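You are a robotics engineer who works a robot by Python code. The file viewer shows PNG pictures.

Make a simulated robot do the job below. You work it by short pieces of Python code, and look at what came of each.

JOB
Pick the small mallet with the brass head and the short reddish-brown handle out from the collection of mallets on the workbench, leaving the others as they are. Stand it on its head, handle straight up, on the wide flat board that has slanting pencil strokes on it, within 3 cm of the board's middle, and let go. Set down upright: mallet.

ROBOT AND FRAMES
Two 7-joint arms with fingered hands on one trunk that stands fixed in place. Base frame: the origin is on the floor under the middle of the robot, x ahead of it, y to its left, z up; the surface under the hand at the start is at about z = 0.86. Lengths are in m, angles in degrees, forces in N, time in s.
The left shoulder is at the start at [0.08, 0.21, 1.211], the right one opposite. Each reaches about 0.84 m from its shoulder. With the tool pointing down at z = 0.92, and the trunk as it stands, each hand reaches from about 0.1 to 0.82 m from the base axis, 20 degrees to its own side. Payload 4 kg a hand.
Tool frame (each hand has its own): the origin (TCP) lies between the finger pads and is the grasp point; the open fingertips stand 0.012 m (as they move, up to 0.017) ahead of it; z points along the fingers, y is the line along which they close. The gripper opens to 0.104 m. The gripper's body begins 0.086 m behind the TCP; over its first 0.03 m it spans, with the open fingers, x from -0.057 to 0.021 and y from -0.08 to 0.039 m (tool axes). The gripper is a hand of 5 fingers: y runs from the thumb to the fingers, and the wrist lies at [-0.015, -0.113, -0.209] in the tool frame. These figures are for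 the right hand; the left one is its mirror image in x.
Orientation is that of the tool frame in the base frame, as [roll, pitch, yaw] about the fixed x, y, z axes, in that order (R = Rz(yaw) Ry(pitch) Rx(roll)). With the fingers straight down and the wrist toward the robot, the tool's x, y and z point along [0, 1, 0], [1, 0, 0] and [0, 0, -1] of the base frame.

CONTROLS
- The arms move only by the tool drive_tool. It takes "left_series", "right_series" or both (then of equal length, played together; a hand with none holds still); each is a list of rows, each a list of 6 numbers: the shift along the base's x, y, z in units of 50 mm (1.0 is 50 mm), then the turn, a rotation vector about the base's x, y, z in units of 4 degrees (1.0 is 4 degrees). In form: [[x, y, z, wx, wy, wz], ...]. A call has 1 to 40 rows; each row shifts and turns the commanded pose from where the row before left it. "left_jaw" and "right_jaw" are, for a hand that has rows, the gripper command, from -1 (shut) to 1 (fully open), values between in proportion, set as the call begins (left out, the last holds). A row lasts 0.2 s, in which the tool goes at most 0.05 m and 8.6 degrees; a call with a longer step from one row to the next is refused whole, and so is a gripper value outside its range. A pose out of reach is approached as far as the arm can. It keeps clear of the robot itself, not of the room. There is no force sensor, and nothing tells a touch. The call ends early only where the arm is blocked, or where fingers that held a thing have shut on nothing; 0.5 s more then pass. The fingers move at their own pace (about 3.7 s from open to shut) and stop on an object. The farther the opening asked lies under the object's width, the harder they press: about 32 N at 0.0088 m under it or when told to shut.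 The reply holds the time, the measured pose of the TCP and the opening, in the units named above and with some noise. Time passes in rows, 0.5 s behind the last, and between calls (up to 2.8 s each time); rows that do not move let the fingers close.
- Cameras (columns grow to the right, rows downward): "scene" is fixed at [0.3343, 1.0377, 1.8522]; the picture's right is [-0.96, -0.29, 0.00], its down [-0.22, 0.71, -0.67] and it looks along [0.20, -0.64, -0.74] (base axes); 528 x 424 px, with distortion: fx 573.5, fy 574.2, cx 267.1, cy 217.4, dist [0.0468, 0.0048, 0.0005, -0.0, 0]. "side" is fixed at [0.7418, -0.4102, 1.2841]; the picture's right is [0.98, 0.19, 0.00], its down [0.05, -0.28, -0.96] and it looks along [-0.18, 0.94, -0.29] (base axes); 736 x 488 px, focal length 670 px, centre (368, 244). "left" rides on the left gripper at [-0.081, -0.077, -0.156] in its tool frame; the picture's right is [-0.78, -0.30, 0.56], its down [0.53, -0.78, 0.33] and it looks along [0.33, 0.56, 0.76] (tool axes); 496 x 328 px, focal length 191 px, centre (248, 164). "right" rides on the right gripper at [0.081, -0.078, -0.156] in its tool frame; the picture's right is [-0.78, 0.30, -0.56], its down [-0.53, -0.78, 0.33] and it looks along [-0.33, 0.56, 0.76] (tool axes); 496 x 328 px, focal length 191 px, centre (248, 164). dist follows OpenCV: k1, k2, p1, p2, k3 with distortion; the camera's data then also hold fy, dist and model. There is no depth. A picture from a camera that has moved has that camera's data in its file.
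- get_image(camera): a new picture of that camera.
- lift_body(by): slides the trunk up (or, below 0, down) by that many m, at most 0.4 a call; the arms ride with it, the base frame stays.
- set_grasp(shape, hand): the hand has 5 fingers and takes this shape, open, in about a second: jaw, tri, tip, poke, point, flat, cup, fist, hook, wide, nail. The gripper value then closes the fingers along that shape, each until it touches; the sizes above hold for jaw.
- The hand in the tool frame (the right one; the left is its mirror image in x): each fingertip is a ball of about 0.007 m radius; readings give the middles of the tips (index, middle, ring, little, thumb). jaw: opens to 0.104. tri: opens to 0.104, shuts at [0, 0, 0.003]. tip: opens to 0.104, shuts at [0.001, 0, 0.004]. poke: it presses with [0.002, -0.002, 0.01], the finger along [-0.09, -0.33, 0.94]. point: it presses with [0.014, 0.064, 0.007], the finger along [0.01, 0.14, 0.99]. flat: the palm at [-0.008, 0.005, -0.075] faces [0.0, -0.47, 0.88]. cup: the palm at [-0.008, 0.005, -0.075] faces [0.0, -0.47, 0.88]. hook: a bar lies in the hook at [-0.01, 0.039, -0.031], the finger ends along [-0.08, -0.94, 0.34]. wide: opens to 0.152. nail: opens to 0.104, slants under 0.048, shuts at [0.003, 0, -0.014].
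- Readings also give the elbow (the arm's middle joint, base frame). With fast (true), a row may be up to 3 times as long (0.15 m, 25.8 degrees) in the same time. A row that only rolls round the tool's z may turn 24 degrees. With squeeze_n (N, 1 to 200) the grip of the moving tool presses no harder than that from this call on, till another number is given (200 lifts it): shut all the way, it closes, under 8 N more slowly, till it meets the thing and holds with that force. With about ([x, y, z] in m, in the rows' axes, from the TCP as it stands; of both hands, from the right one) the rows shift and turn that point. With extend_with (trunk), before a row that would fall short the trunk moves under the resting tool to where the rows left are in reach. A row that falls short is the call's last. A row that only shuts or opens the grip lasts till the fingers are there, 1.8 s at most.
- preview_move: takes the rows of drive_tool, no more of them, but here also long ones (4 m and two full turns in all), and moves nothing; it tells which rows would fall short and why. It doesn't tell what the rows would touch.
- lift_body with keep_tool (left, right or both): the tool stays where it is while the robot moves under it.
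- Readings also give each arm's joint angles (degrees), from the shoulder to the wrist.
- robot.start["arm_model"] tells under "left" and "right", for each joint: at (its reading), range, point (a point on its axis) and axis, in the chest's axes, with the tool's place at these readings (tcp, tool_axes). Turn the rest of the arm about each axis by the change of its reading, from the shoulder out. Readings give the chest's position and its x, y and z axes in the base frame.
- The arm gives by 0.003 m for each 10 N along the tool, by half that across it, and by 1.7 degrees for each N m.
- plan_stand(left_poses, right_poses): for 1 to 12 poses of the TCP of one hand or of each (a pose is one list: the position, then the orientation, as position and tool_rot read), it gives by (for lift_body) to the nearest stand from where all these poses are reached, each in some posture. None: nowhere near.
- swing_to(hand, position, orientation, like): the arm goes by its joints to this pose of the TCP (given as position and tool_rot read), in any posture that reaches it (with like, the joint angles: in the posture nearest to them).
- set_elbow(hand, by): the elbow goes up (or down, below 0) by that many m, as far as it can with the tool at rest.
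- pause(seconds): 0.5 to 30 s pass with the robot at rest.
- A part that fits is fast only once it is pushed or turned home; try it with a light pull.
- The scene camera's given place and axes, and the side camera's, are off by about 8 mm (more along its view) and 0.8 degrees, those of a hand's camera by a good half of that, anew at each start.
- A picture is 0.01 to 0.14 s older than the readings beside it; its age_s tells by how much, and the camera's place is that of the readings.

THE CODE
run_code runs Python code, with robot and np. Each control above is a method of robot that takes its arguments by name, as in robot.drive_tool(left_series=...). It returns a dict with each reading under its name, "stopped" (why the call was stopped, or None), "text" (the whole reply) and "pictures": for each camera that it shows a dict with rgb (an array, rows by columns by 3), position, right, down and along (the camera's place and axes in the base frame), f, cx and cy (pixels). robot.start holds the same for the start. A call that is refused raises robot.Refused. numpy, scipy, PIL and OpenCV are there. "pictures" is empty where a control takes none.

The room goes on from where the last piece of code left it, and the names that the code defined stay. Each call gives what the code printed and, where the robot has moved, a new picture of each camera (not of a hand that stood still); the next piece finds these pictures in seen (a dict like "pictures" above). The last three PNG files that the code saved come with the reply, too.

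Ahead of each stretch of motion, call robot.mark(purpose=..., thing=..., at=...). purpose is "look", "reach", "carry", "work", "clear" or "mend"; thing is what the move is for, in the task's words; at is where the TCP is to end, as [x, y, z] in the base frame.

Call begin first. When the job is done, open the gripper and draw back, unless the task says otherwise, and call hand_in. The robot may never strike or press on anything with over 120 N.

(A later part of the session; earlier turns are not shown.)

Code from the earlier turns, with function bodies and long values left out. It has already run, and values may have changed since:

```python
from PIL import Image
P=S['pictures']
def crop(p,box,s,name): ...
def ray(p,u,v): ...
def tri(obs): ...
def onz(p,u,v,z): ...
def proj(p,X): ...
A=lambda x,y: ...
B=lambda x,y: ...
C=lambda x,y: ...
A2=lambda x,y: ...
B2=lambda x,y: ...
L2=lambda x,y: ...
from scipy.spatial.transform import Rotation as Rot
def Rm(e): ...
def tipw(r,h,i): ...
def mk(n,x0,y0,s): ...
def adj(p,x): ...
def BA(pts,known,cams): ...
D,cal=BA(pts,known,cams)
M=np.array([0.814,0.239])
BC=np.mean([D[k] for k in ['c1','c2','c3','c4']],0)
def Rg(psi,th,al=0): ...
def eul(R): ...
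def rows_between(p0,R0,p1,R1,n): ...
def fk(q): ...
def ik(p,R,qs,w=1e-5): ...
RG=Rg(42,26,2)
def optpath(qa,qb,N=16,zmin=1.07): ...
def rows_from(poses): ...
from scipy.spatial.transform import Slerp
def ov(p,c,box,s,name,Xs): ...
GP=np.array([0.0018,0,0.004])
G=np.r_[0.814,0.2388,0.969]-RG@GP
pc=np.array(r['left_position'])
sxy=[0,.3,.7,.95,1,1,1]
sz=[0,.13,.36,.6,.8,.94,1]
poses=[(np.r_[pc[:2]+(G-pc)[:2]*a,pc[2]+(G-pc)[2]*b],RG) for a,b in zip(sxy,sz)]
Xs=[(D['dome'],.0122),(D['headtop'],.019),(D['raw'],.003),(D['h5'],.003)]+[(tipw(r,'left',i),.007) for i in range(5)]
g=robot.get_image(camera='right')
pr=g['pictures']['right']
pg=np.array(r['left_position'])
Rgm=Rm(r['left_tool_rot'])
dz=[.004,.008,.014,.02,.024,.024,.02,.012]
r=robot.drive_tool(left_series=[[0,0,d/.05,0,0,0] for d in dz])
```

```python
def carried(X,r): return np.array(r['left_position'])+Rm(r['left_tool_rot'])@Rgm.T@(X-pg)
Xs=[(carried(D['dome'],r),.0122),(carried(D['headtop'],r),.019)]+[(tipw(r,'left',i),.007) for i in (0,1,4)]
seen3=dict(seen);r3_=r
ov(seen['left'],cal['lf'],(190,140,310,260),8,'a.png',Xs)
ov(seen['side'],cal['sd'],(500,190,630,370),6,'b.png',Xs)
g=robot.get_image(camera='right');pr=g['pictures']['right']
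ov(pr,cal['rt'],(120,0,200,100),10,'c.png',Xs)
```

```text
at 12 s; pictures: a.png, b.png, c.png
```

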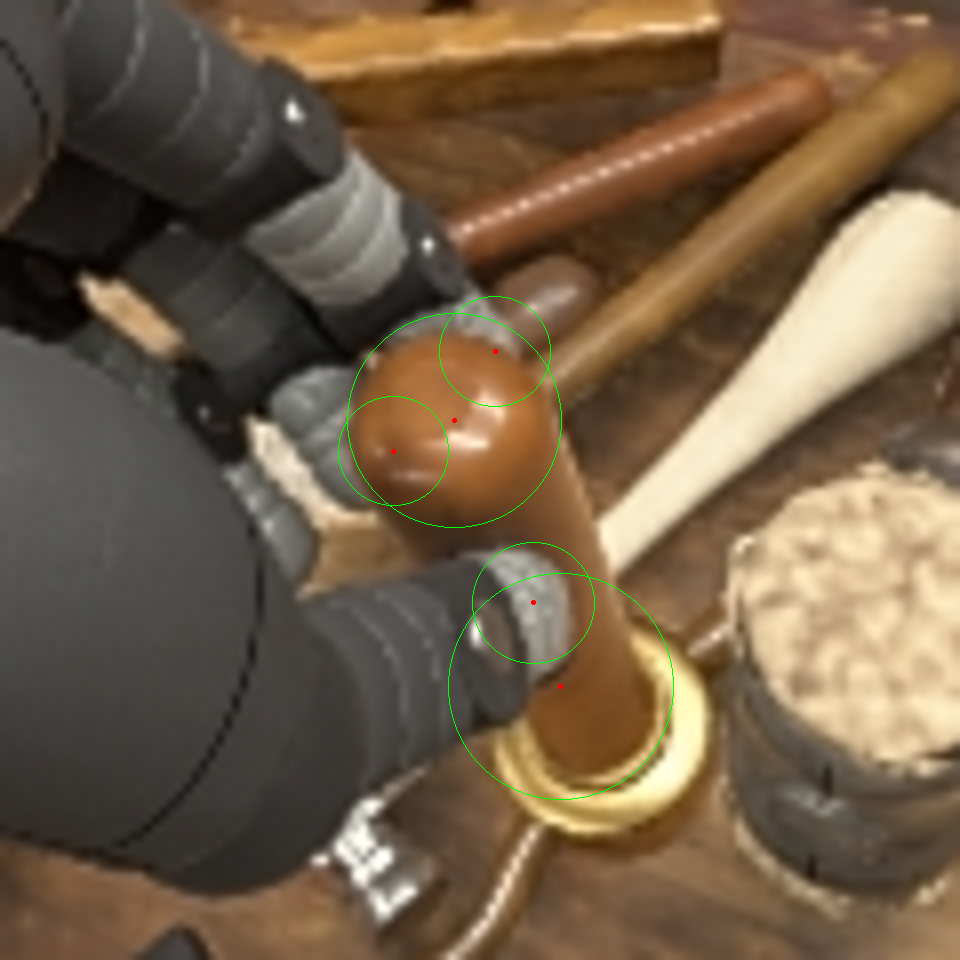

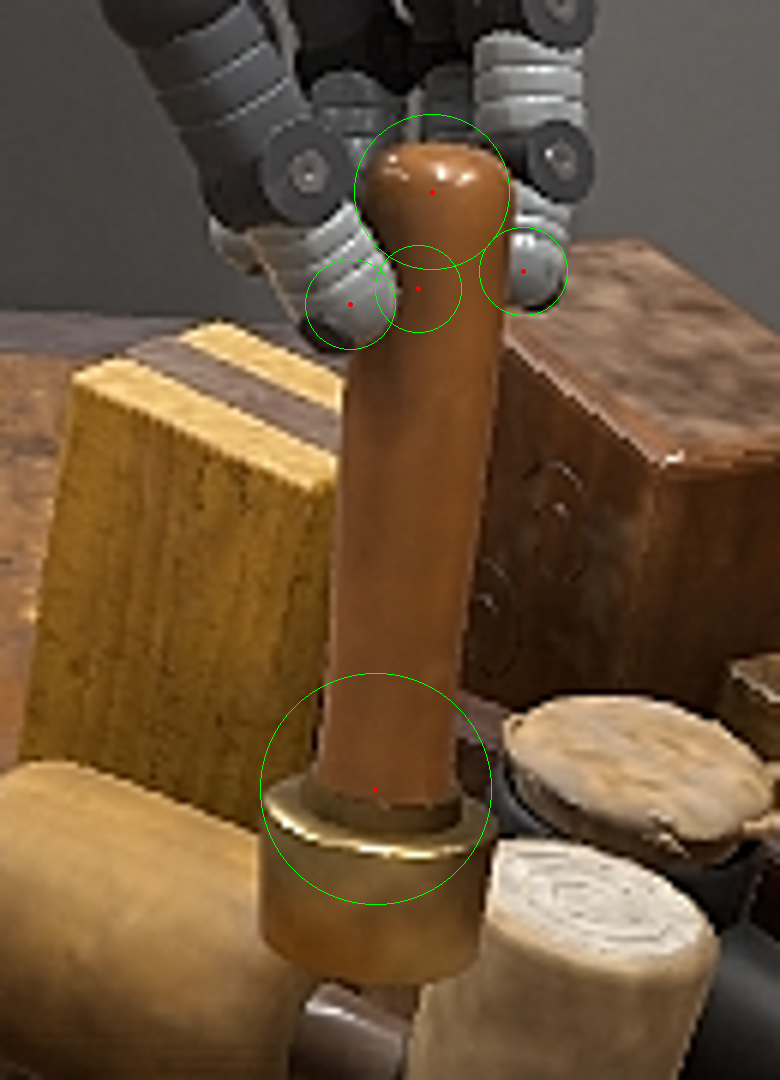

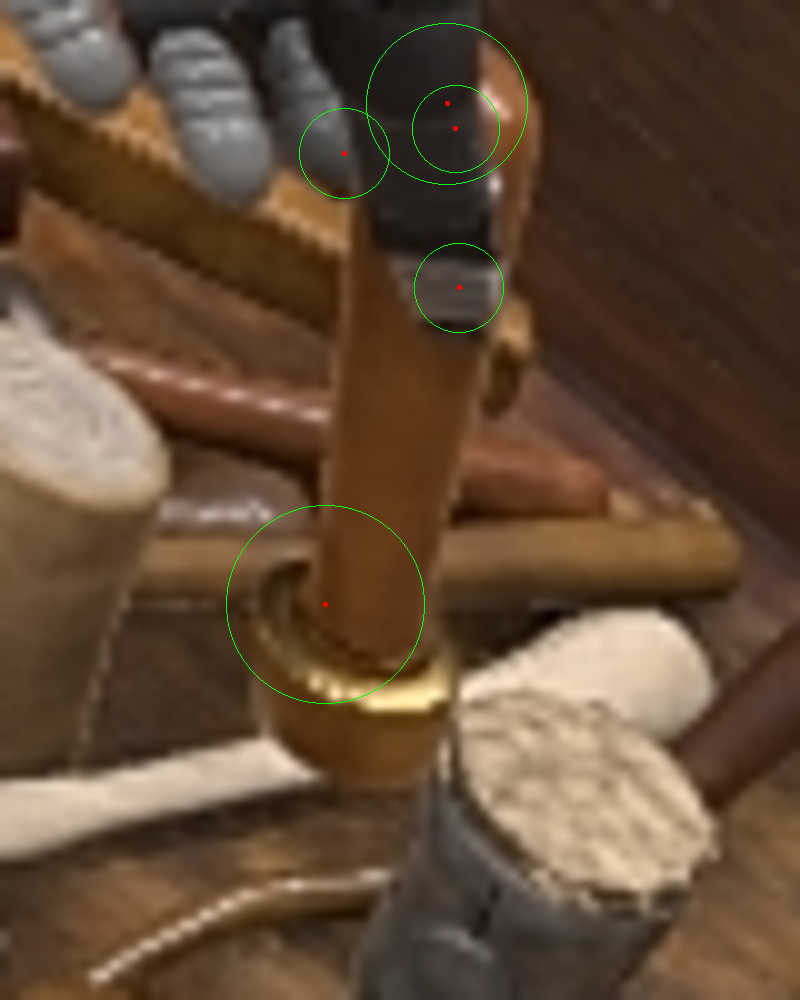

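```python
cl,cd,cr=adj(seen3['left'],cal['lf']),adj(seen3['side'],cal['sd']),adj(pr,cal['rt'])
H,e1=tri([(cl,190+602/8,140+720/8),(cd,500+378/6,190+807/6),(cr,120+35.5,63.5)])
T,e2=tri([(cl,190+452/8,140+433/8),(cd,500+437/6,190+207/6),(cr,120+46.3,11.8)])
ax=(T-H)/np.linalg.norm(T-H);print(H,e1,T,e2,ax,np.degrees(np.arccos(ax[2])),carried(D['headtop'],r))
pc=np.array(r['left_position']);Rc=Rm(r['left_tool_rot'])
bot=H-ax*(D['headtop'][2]-0.8614); bt=Rc.T@(bot-pc);print(bot,bt)
Rfix=Rot.from_rotvec(np.cross(ax,[0,0,1])).as_matrix()
RP=Rot.from_euler('z',12,degrees=True).as_matrix()@Rfix@Rc
PL=BC-RP@bt;print(PL,eul(RP))
N=16;u=np.linspace(0,1,N+1);sm=lambda x:np.clip(x,0,1)**2*(3-2*np.clip(x,0,1))
sl=Slerp([0,1],Rot.from_matrix([Rc,RP]));end=PL+[0,0,.016]
poses=[(np.r_[pc[:2]+(end-pc)[:2]*sm(x/.88),pc[2]+(end-pc)[2]*sm((x-.48)/.52)],sl(float(sm(x/.88))).as_matrix()) for x in u]
print(np.array([p+R@bt for p,R in poses]).round(3))
rows3=rows_from(poses);print(np.linalg.norm(np.array(rows3)[:,:3],axis=1).round(2))
print(robot.preview_move(left_series=rows3+[[0,0,-.35,0,0,0],[0,0,1.5,0,0,0],[-1,0,1,0,0,0]])['text'])
```

```text
[0.8122 0.2328 1.0119] [0.0012, 0.0012, 0.0007] [0.8139 0.2388 1.1128] [0.0019, 0.0008, 0.0015] [0.01681628 0.05935157 0.99809549] 3.5367011139576596 [0.81362697 0.24059119 1.01196461]
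[0.81181038 0.23142488 0.98877514] [ 0.04443599 -0.01035871  0.10437112]
[0.56830582 0.44271382 1.00388095] [174.36896912  23.73033421 141.64858648]
[[0.812 0.231 0.989]
 [0.808 0.234 0.989]
 [0.799 0.243 0.989]
 [0.784 0.256 0.989]
 [0.764 0.273 0.989]
 [0.742 0.292 0.989]
 [0.717 0.313 0.989]
 [0.692 0.336 0.989]
 [0.666 0.358 0.988]
 [0.641 0.379 0.983]
 [0.619 0.399 0.973]
 [0.599 0.416 0.96 ]
 [0.584 0.429 0.945]
 [0.574 0.438 0.93 ]
 [0.569 0.442 0.918]
 [0.569 0.442 0.909]
 [0.569 0.442 0.906]]
[0.09 0.26 0.39 0.51 0.59 0.64 0.67 0.67 0.66 0.63 0.58 0.5  0.39 0.27
 0.17 0.07]
every row is in reach
left fingertips at the last pose, as now bent (base frame): [[0.532, 0.45, 1.124], [0.517, 0.456, 1.118], [0.502, 0.461, 1.115], [0.488, 0.473, 1.12], [0.509, 0.428, 1.121]]
at 12 s; pictures: scene, side
```

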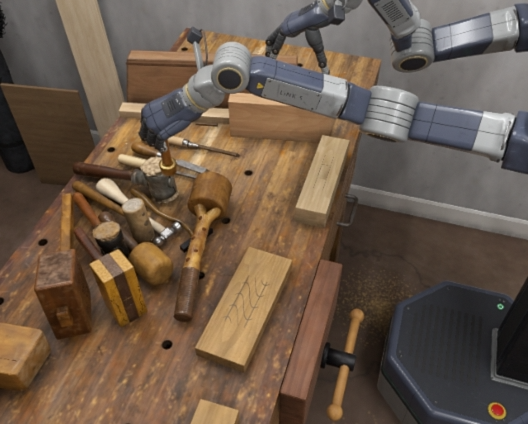

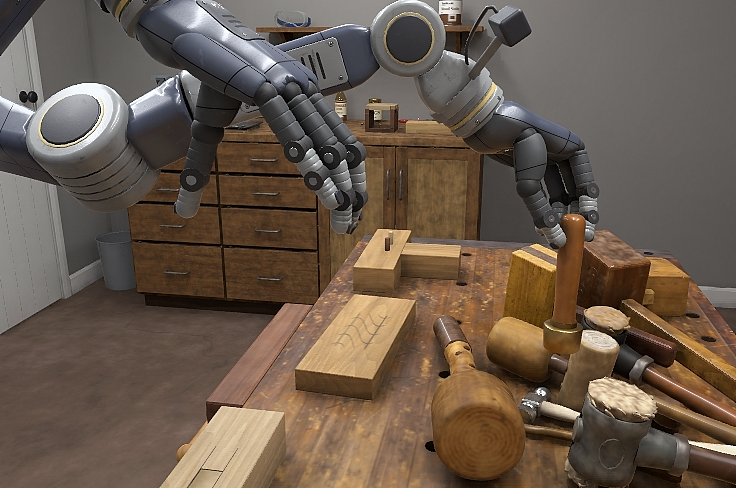

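```python
robot.mark(purpose='carry',thing='small mallet with the brass head',at=[float(x) for x in PL])
r=robot.drive_tool(left_series=rows3);print(r['text'])
```

```text
time_s: 16.1
left_position: [0.5672, 0.4421, 1.0181]
left_tool_rot: [174.6, 24.0, 142.1]
left_grip_width: 0.0091
left_shape: jaw
left_fingertips: [[-0.0047, 0.0135, 0.0056], [0.0116, 0.0109, 0.0037], [0.0279, 0.0053, -0.0004], [0.0411, 0.0073, -0.0125], [0.0027, -0.0188, 0.0033]]
left_joint angles: [-12.0, 60.7, 63.6, 94.8, -29.9, -77.3, -3.9]
left_elbow: [0.3263, 0.1365, 1.0571]
right_position: [0.5863, 0.0329, 1.1675]
right_tool_rot: [-179.9, 0.1, 90.1]
right_grip_width: 0.1038
right_shape: jaw
right_fingertips: [[0.0068, 0.0578, 0.0029], [-0.0115, 0.0587, 0.0042], [-0.0278, 0.0593, 0.0001], [-0.0434, 0.0573, -0.0188], [-0.0003, -0.0592, 0.0018]]
right_joint angles: [-14.1, 81.0, -28.3, 66.8, 12.3, -110.5, 35.8]
right_elbow: [0.3682, -0.1485, 1.1442]
left joints allow a turn about the tool's z of: [170.0, -150.0]
trunk travel left (down, up): [-0.586, 0.254]
chest position: [0.0039, 0.0007, 1.2123]
chest axes: [[1.0, 0.0, -0.0035], [0.0, 1.0, -0.001], [0.0035, 0.001, 1.0]]
at 16 s; pictures: scene, left, side
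```

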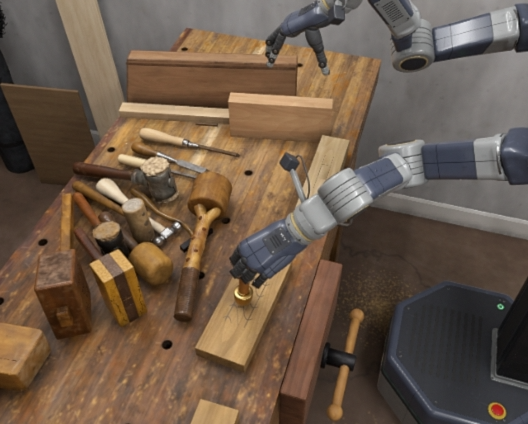

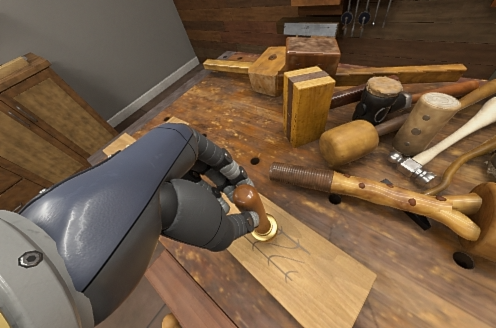

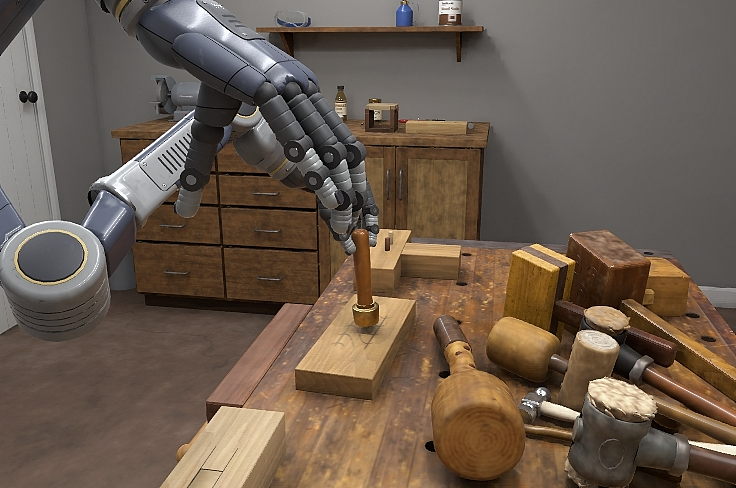

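```python
p4=np.array(r['left_position']);R4=Rm(r['left_tool_rot']);seen4=dict(seen)
c4=lambda X:p4+R4@Rc.T@(X-pc)
Xs=[(c4(T),.0122),(c4(H),.019),(BC,.002)]
print(c4(T),c4(H))
ov(seen['left'],cal['lf'],(190,140,310,260),8,'a.png',Xs)
ov(seen['side'],cal['sd'],(315,215,415,345),8,'b.png',Xs)
ov(seen['scene'],cal['sc'],(215,255,275,320),14,'c.png',Xs)
```

```text
[0.56834928 0.44117002 1.02847036] [0.56849501 0.44057952 0.92737965]
at 16 s; pictures: a.png, b.png, c.png
```

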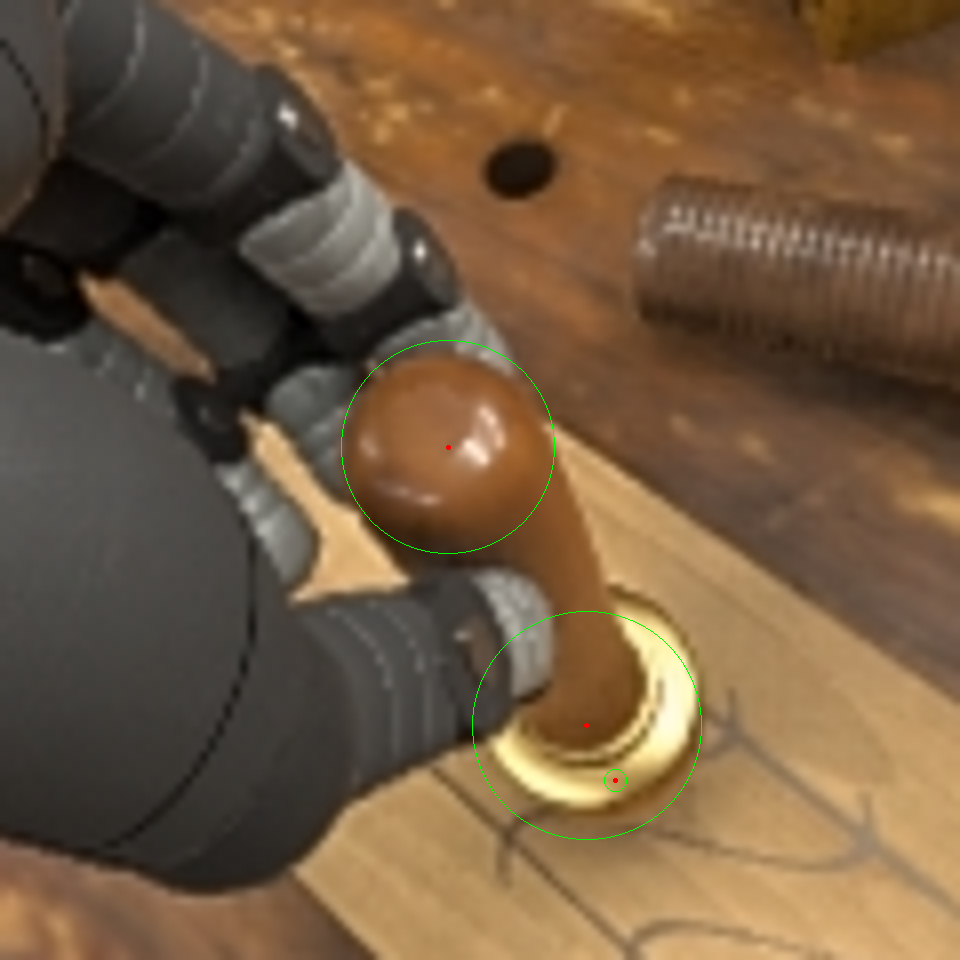

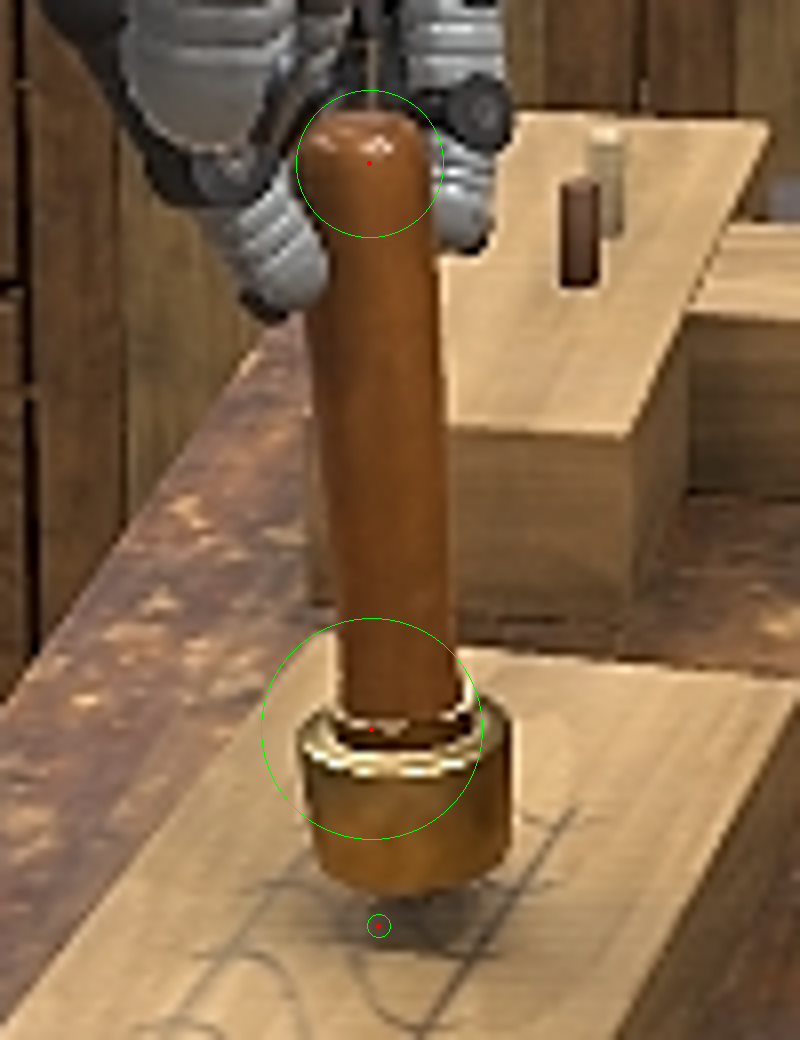

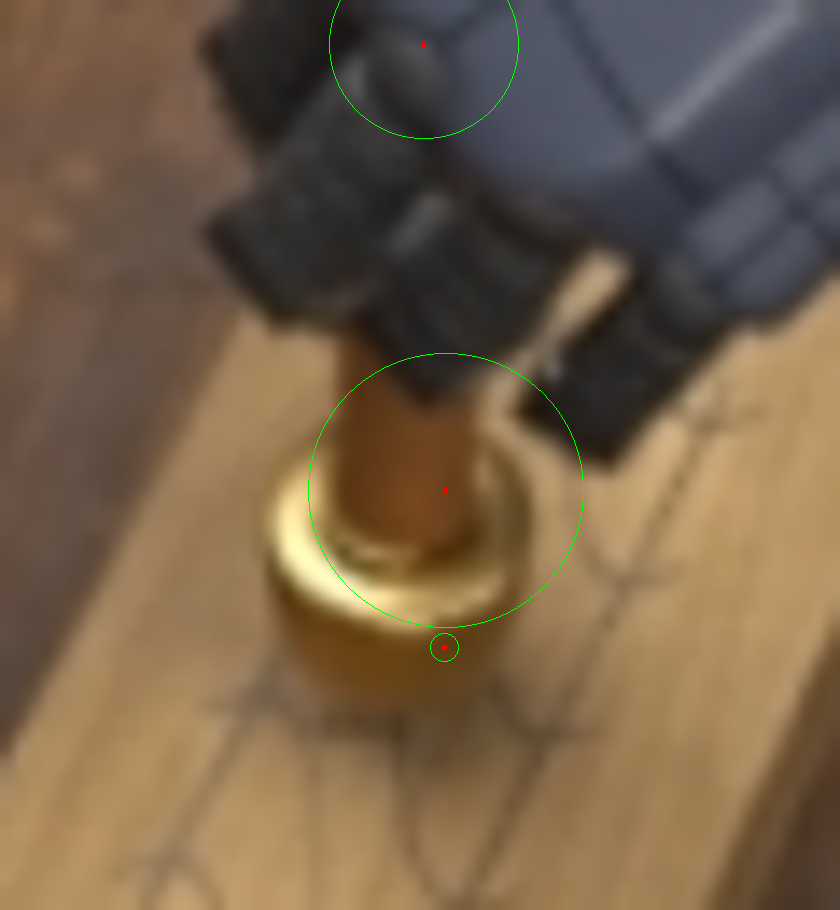

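```python
cl,cd,cc=adj(seen4['left'],cal['lf']),adj(seen4['side'],cal['sd']),adj(seen4['scene'],cal['sc'])
H4,e1=tri([(cl,190+592/8,140+695/8),(cd,315+406/8,215+725/8),(cc,215+400/14,255+525/14)])
T4,e2=tri([(cl,190+446/8,140+455/8),(cd,315+362/8,215+170/8)])
ax4=(T4-H4)/np.linalg.norm(T4-H4);bot4=H4-ax4*(D['headtop'][2]-0.8614)
print(H4,e1,T4,e2,ax4,np.degrees(np.arccos(ax4[2])),bot4,BC)
print(proj(cl,D['c1']),proj(cl,D['h4']),(190+521/8,140+169/8))
```

```text
[0.5735 0.4451 0.9254] [0.0016, 0.0013, 0.0013] [0.5674 0.4411 1.0276] [0.0003, 0.0003] [-0.05953543 -0.03903963  0.9974625 ] 4.0825593011870485 [0.57487938 0.44600451 0.9022898 ] [0.56946353 0.44171157 0.88998254]
[375.26782019 273.3192492 ] [254.35056838 160.54109007] (255.125, 161.125)
at 16 s; pictures: none, as the robot has not moved
```

```python
w=np.degrees(np.cross(ax4,[0,0,1]))*.9
dz=[.004,.004,.003,.002,.001];fw=[.4,.4,.2,0,0]
robot.mark(purpose='carry',thing='small mallet with the brass head',at=[float(x) for x in p4+[.001,0,-sum(dz)]])
r=robot.drive_tool(left_series=[[.02*f,0,-d/.05]+[float(x) for x in w*f/4] for d,f in zip(dz,fw)]);print(r['text'])
Xs=[(BC+[0,0,.1254],.0122),(BC+[0,0,.0232],.019),(BC,.002)]
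pics={k:robot.get_image(camera=k)['pictures'][k] for k in ('left','side','scene')}
ov(pics['left'],cal['lf'],(190,140,310,260),8,'a.png',Xs)
ov(pics['side'],cal['sd'],(315,215,415,345),8,'b.png',Xs)
ov(pics['scene'],cal['sc'],(215,255,275,320),14,'c.png',Xs)
```

```text
time_s: 17.4
left_position: [0.5679, 0.4417, 1.0063]
left_tool_rot: [177.8, 22.7, 143.2]
left_grip_width: 0.0081
left_shape: jaw
left_fingertips: [[-0.0097, 0.014, 0.0053], [0.0114, 0.0082, 0.0031], [0.0279, 0.0053, -0.0004], [0.0411, 0.0073, -0.0125], [0.0012, -0.0165, 0.003]]
left_joint angles: [-10.9, 61.0, 63.4, 92.0, -31.9, -78.3, -2.8]
left_elbow: [0.3331, 0.1438, 1.0565]
right_position: [0.586, 0.0326, 1.1677]
right_tool_rot: [-179.9, 0.1, 90.1]
right_grip_width: 0.1038
right_shape: jaw
right_fingertips: [[0.0068, 0.0578, 0.0029], [-0.0115, 0.0587, 0.0042], [-0.0278, 0.0593, 0.0001], [-0.0434, 0.0573, -0.0188], [-0.0003, -0.0592, 0.0018]]
right_joint angles: [-14.1, 81.0, -28.3, 66.8, 12.3, -110.5, 35.7]
right_elbow: [0.3682, -0.1485, 1.1442]
left joints allow a turn about the tool's z of: [160.0, -130.0]
trunk travel left (down, up): [-0.586, 0.254]
chest position: [0.0036, 0.0008, 1.2114]
chest axes: [[1.0, 0.0, -0.0032], [0.0, 1.0, -0.0007], [0.0032, 0.0007, 1.0]]
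at 17 s; pictures: scene, left, side, a.png, b.png, c.png
```

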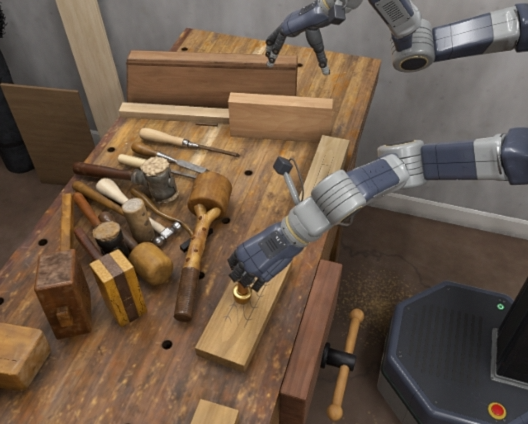

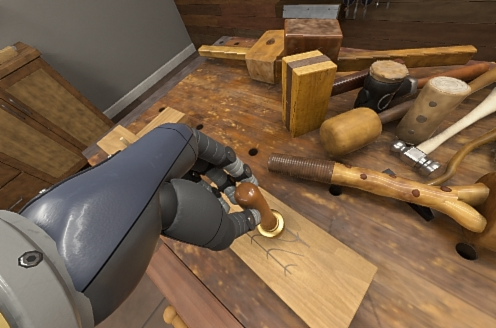

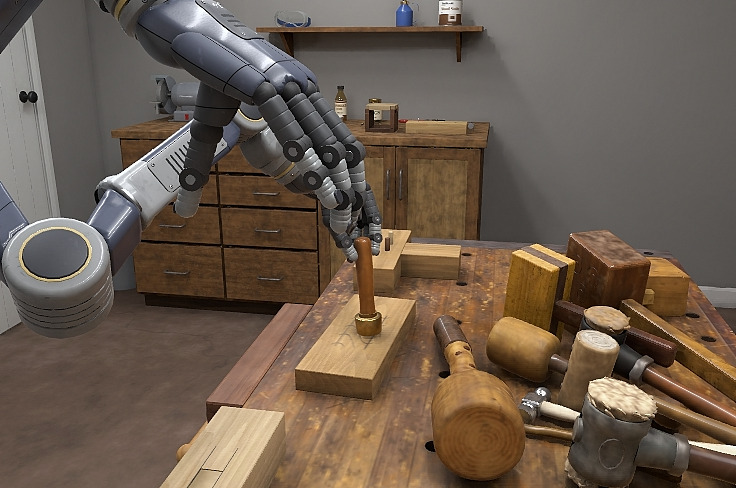

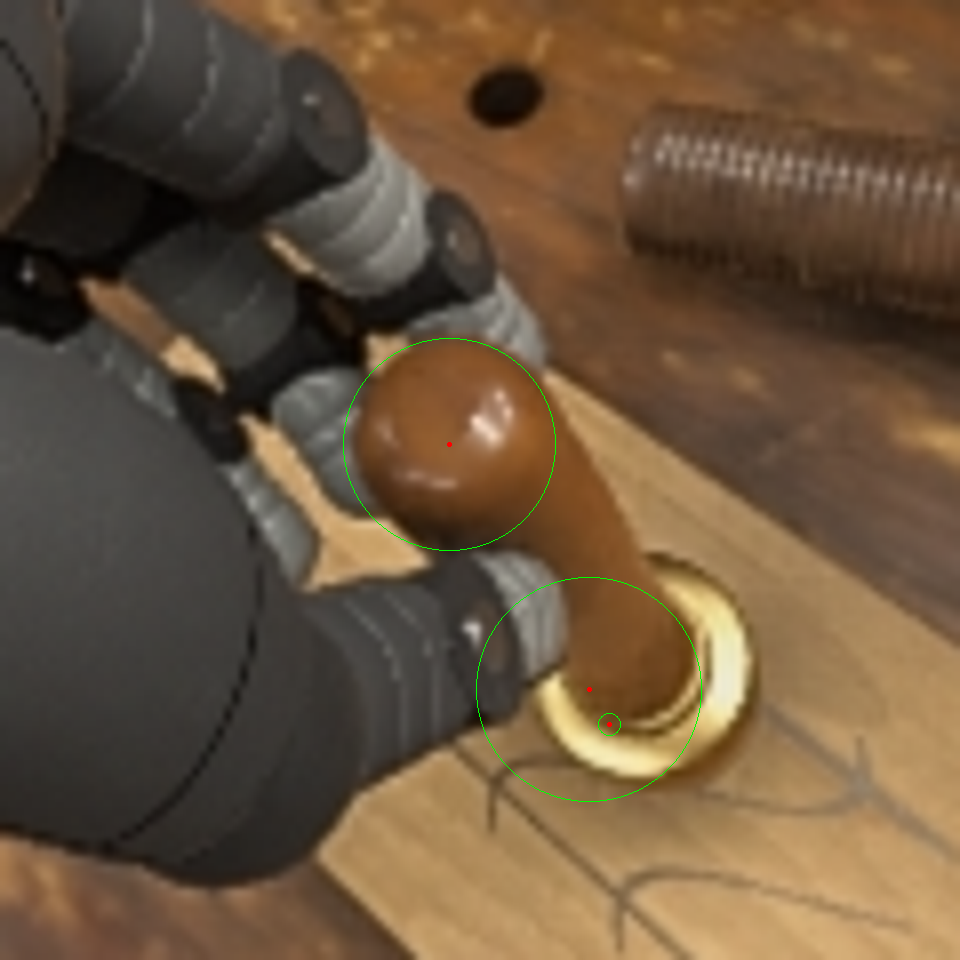

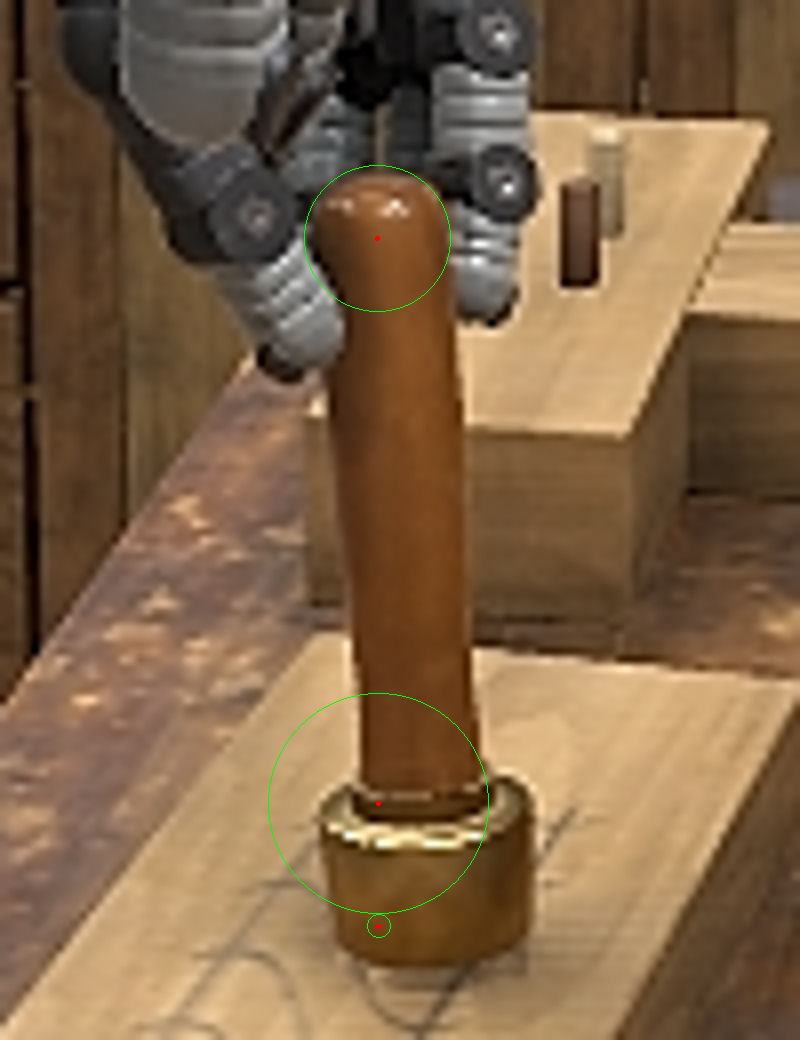

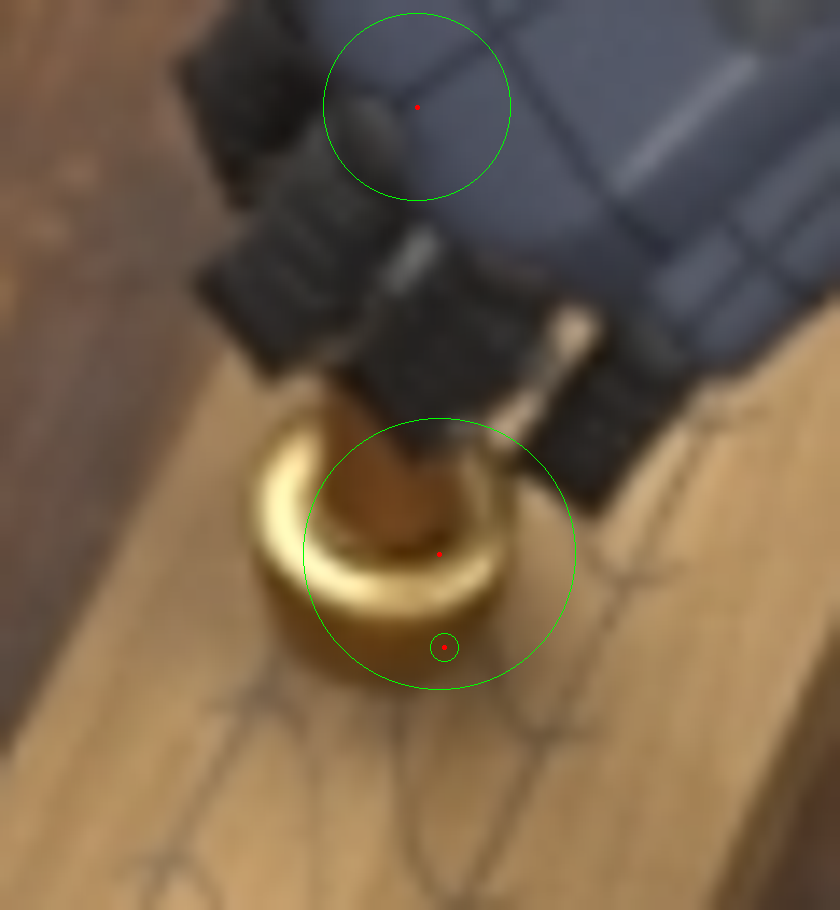

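```python
cl,cd,cc=adj(pics['left'],cal['lf']),adj(pics['side'],cal['sd']),adj(pics['scene'],cal['sc'])
H5,e1=tri([(cl,190+645/8,140+662/8),(cd,315+427/8,215+803/8),(cc,215+382/14,255+508/14)])
T5,e2=tri([(cl,190+458/8,140+435/8),(cd,315+382/8,215+234/8)])
ax5=(T5-H5)/np.linalg.norm(T5-H5);bot5=H5-ax5*(D['headtop'][2]-0.8614)
print(H5,e1,T5,e2,ax5,np.degrees(np.arccos(ax5[2])),bot5,BC)
print(tri([(cd,315+427/8,215+803/8),(cc,215+382/14,255+508/14)]))
```

```text
[0.5788 0.437  0.9151] [0.0013, 0.0009, 0.001] [0.5706 0.441  1.0165] [0.0001, 0.0001] [-0.08054248  0.03928902  0.99597655] 5.141416974150291 [0.58066609 0.43608971 0.89202423] [0.56946353 0.44171157 0.88998254]
(array([0.5788, 0.4383, 0.9155]), [0.0001, 0.0001])
at 17 s; pictures: none, as the robot has not moved
```

```python
p5=np.array(r['left_position'])
st=np.array([[.002,-.001,-.0018],[.004,-.002,-.0006],[.0025,-.001,-.0002]])
robot.mark(purpose='carry',thing='small mallet with the brass head',at=[float(x) for x in p5+st.sum(0)])
r=robot.drive_tool(left_series=[[float(x) for x in s/.05]+[0,0,0] for s in st]);print(r['left_position'],r['left_tool_rot'],r['left_fingertips'],r['stopped'])
B5=np.r_[bot5[:2],BC[2]]
Xs=[(B5+[0,0,.1254],.0122),(B5+[0,0,.0232],.019),(BC,.002)]
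pics={k:robot.get_image(camera=k)['pictures'][k] for k in ('left','side','scene')}
ov(pics['left'],cal['lf'],(190,140,310,260),8,'a.png',Xs)
ov(pics['side'],cal['sd'],(315,215,415,345),8,'b.png',Xs)
ov(pics['scene'],cal['sc'],(215,255,275,320),14,'c.png',Xs)
```

```text
[0.5776, 0.4377, 1.0039] [177.9, 22.6, 143.3] [[-0.0018, 0.0143, 0.0049], [0.0127, 0.0066, 0.0021], [0.0279, 0.0053, -0.0004], [0.0411, 0.0073, -0.0125], [-0.0046, -0.0161, 0.0026]] None
at 18 s; pictures: scene, left, side, a.png, b.png, c.png
```

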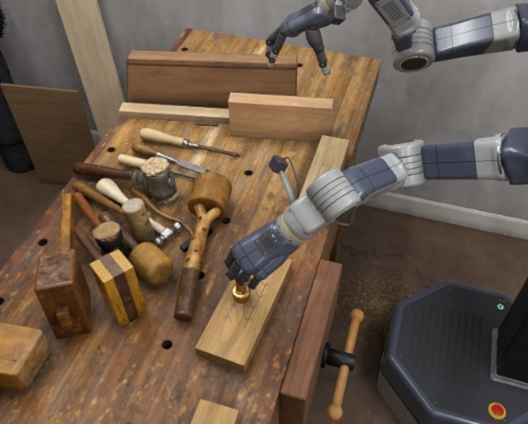

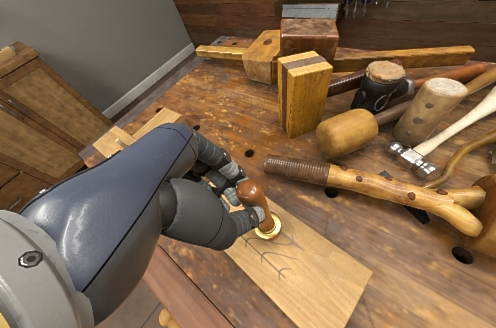

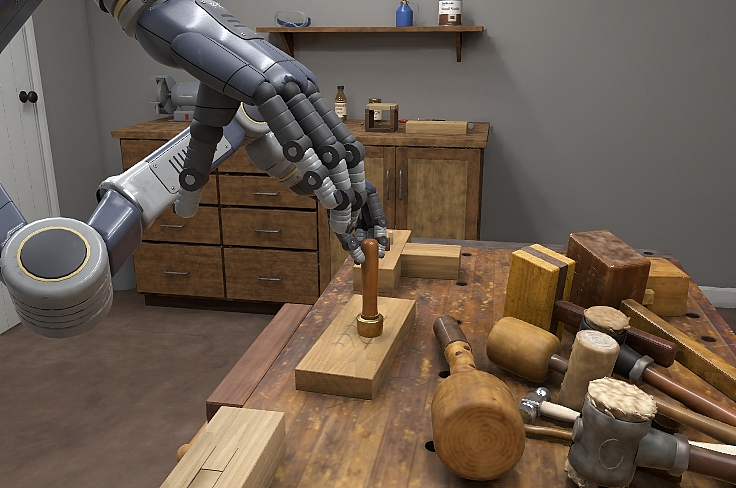

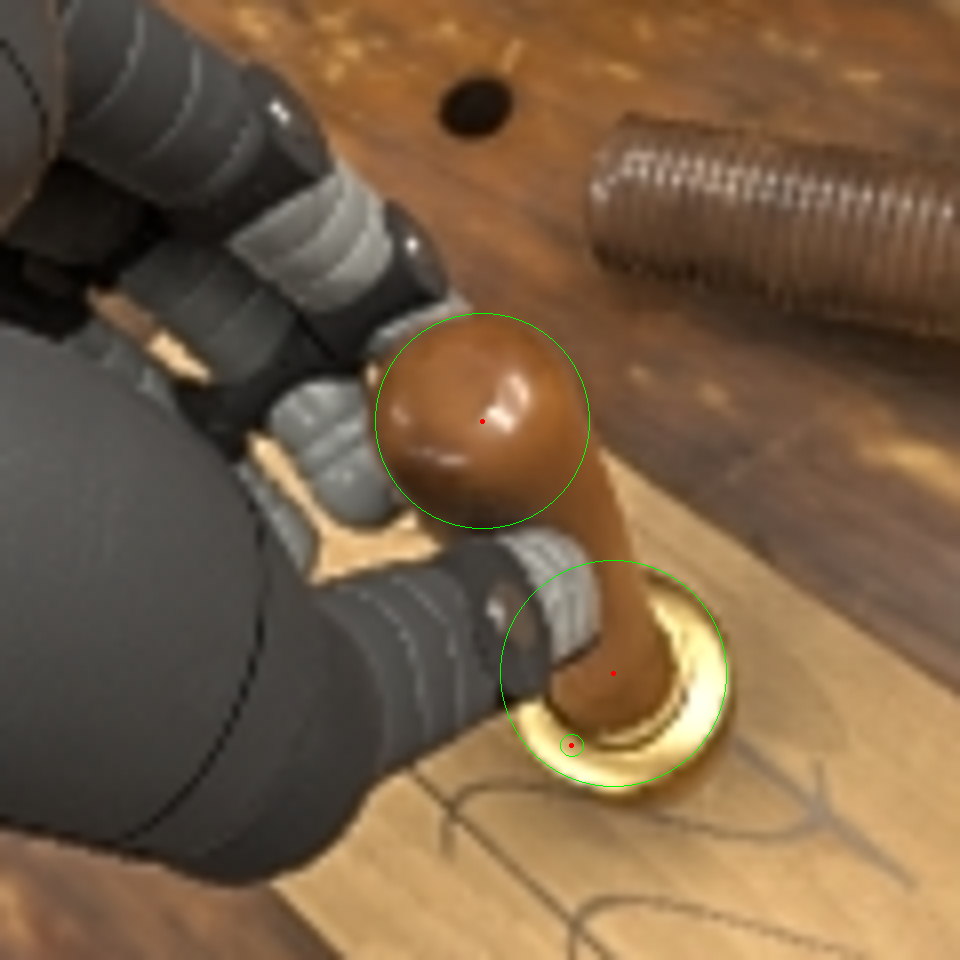

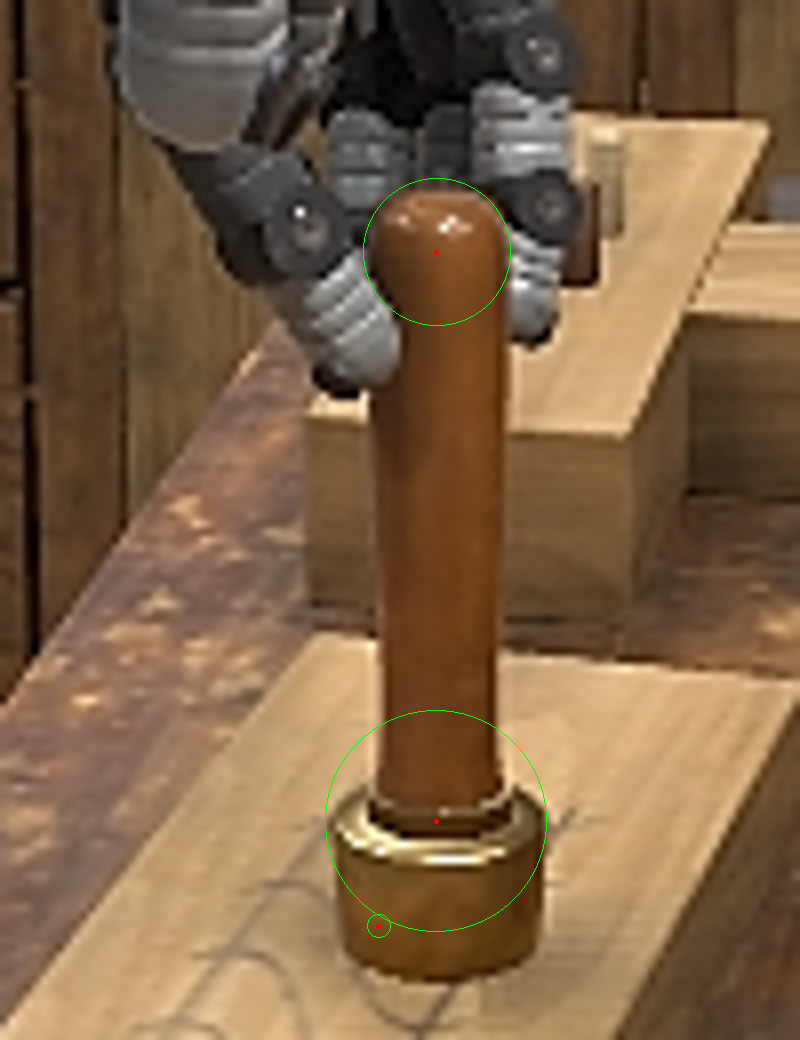

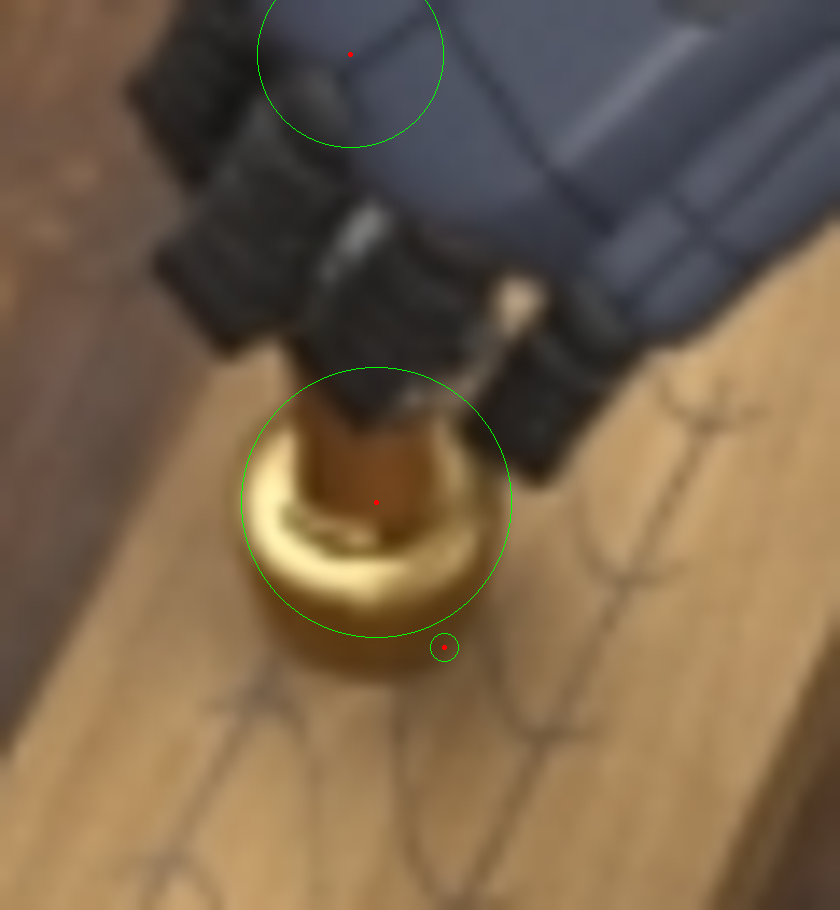

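```python
p6=np.array(r['left_position'])
st=np.array([[0,0,.008],[-.001,.001,.018],[-.003,.002,.025],[-.012,.003,.027],[-.024,.003,.022],[-.03,.002,.013],[-.025,0,.006],[-.012,0,.002]])
rows5=[[float(x) for x in s/.05]+[0,0,0] for s in st]
pv=robot.preview_move(left_series=rows5);print(pv['text'])
robot.mark(purpose='clear',thing='small mallet with the brass head',at=[float(x) for x in p6+st.sum(0)])
r=robot.drive_tool(left_series=[[0]*6],left_jaw=1);print(r['left_grip_width'],r['left_fingertips'],r['left_position'])
if r['left_grip_width']>.045 and 'every row is in reach' in pv['text']:
    r=robot.drive_tool(left_series=rows5);print(r['text'])
```

```text
every row is in reach
left fingertips at the last pose, as now bent (base frame): [[0.483, 0.459, 1.119], [0.467, 0.461, 1.116], [0.454, 0.468, 1.112], [0.44, 0.48, 1.117], [0.466, 0.433, 1.121]]
0.0979 [[-0.0053, 0.0538, 0.0042], [0.0114, 0.0582, 0.0042], [0.0287, 0.0596, 0.0004], [0.0424, 0.0572, -0.0188], [0.0001, -0.0591, 0.0019]] [0.5785, 0.4382, 1.0014]
time_s: 22.7
left_position: [0.4693, 0.447, 1.1228]
left_tool_rot: [177.9, 22.6, 143.2]
left_grip_width: 0.0979
left_shape: jaw
left_fingertips: [[-0.0053, 0.0538, 0.0042], [0.0114, 0.0582, 0.0042], [0.0287, 0.0596, 0.0004], [0.0424, 0.0572, -0.0188], [0.0001, -0.0591, 0.0019]]
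left_joint angles: [-3.9, 74.5, 54.1, 107.3, -41.6, -103.7, -15.1]
left_elbow: [0.3623, 0.1731, 1.1197]
right_position: [0.5862, 0.0328, 1.1675]
right_tool_rot: [-179.9, 0.1, 90.1]
right_grip_width: 0.1038
right_shape: jaw
right_fingertips: [[0.0068, 0.0578, 0.0029], [-0.0115, 0.0587, 0.0042], [-0.0278, 0.0593, 0.0001], [-0.0434, 0.0573, -0.0188], [-0.0003, -0.0592, 0.0018]]
right_joint angles: [-14.1, 81.0, -28.3, 66.7, 12.3, -110.5, 35.7]
right_elbow: [0.3682, -0.1485, 1.1442]
left joints allow a turn about the tool's z of: [80.0, -120.0]
trunk travel left (down, up): [-0.586, 0.254]
chest position: [0.0036, 0.0011, 1.211]
chest axes: [[1.0, 0.0, -0.0031], [0.0, 1.0, -0.001], [0.0031, 0.001, 1.0]]
at 23 s; pictures: scene, left, side
```

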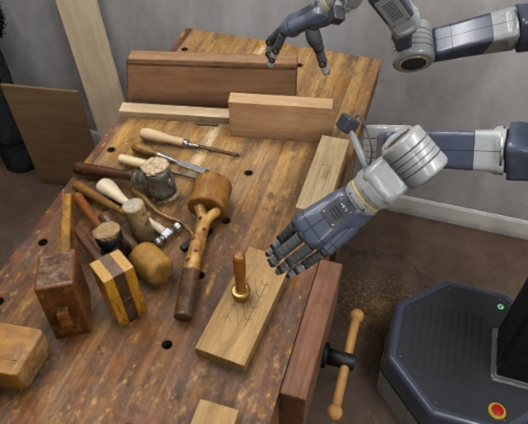

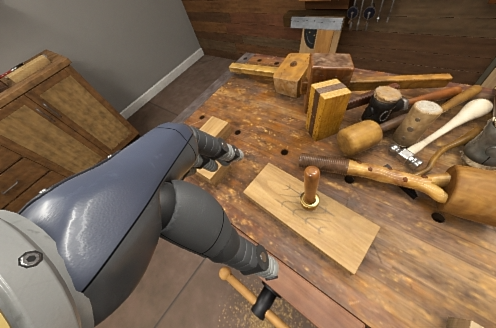

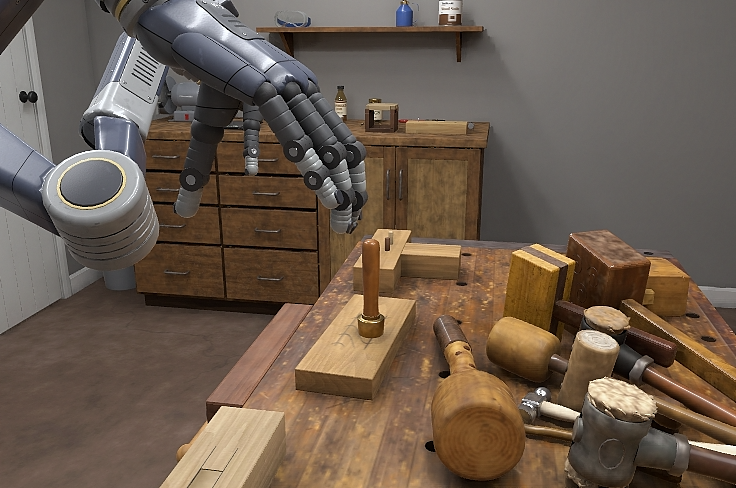

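```python
pics={k:robot.get_image(camera=k)['pictures'][k] for k in ('left','side','scene')}
cl,cd,cc=adj(pics['left'],cal['lf']),adj(pics['side'],cal['sd']),adj(pics['scene'],cal['sc'])
Hf,e1=tri([(cl,310,199.5),(cd,371,318),(cc,241,291)]);Tf,e2=tri([(cl,312.3,173),(cd,371,246.5),(cc,239,258.5)])
print(Hf,e1,Tf,e2,'off',np.linalg.norm(Hf[:2]-BC[:2]),'tilt',np.degrees(np.arctan2(np.linalg.norm((Tf-Hf)[:2]),(Tf-Hf)[2])))
Xs=[(Tf,.0122),(Hf,.019),(BC,.002)]
ov(pics['scene'],cal['sc'],(180,235,310,385),6,'a.png',Xs)
for k,n in (('side','b.png'),('scene','c.png')):
    Image.fromarray(np.clip(np.abs(pics[k]['rgb'].astype(int)-P[k]['rgb'])*3,0,255).astype('uint8')).save(n)
```

```text
[0.5834 0.4338 0.9124] [0.0025, 0.0014, 0.0023] [0.5838 0.434  1.0157] [0.0021, 0.0009, 0.0019] off 0.016025546541943273 tilt 0.24804735219386648
at 25 s; pictures: a.png, b.png, c.png
```

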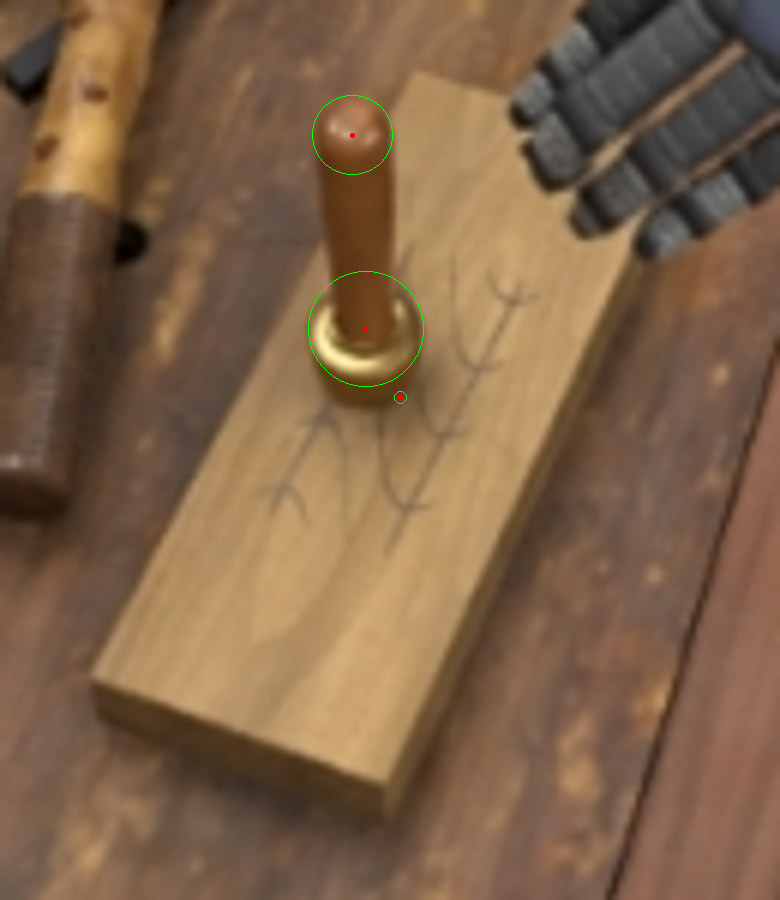

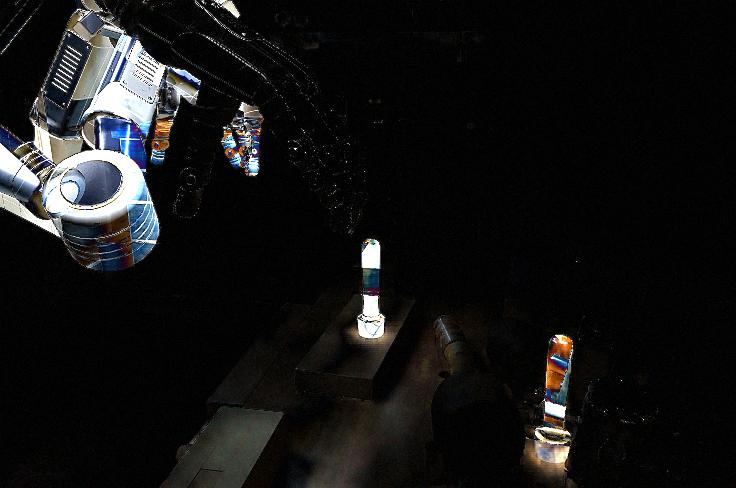

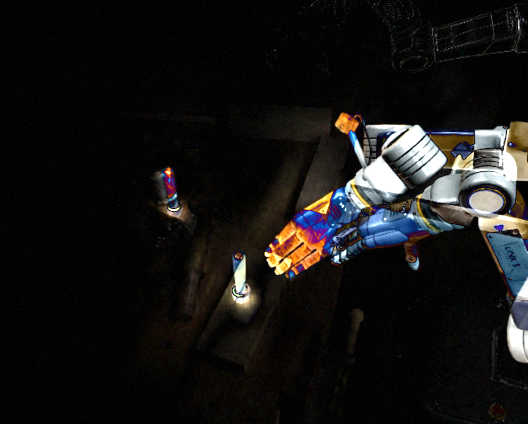

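Request:
hand_in()

```text
Handed in.
```

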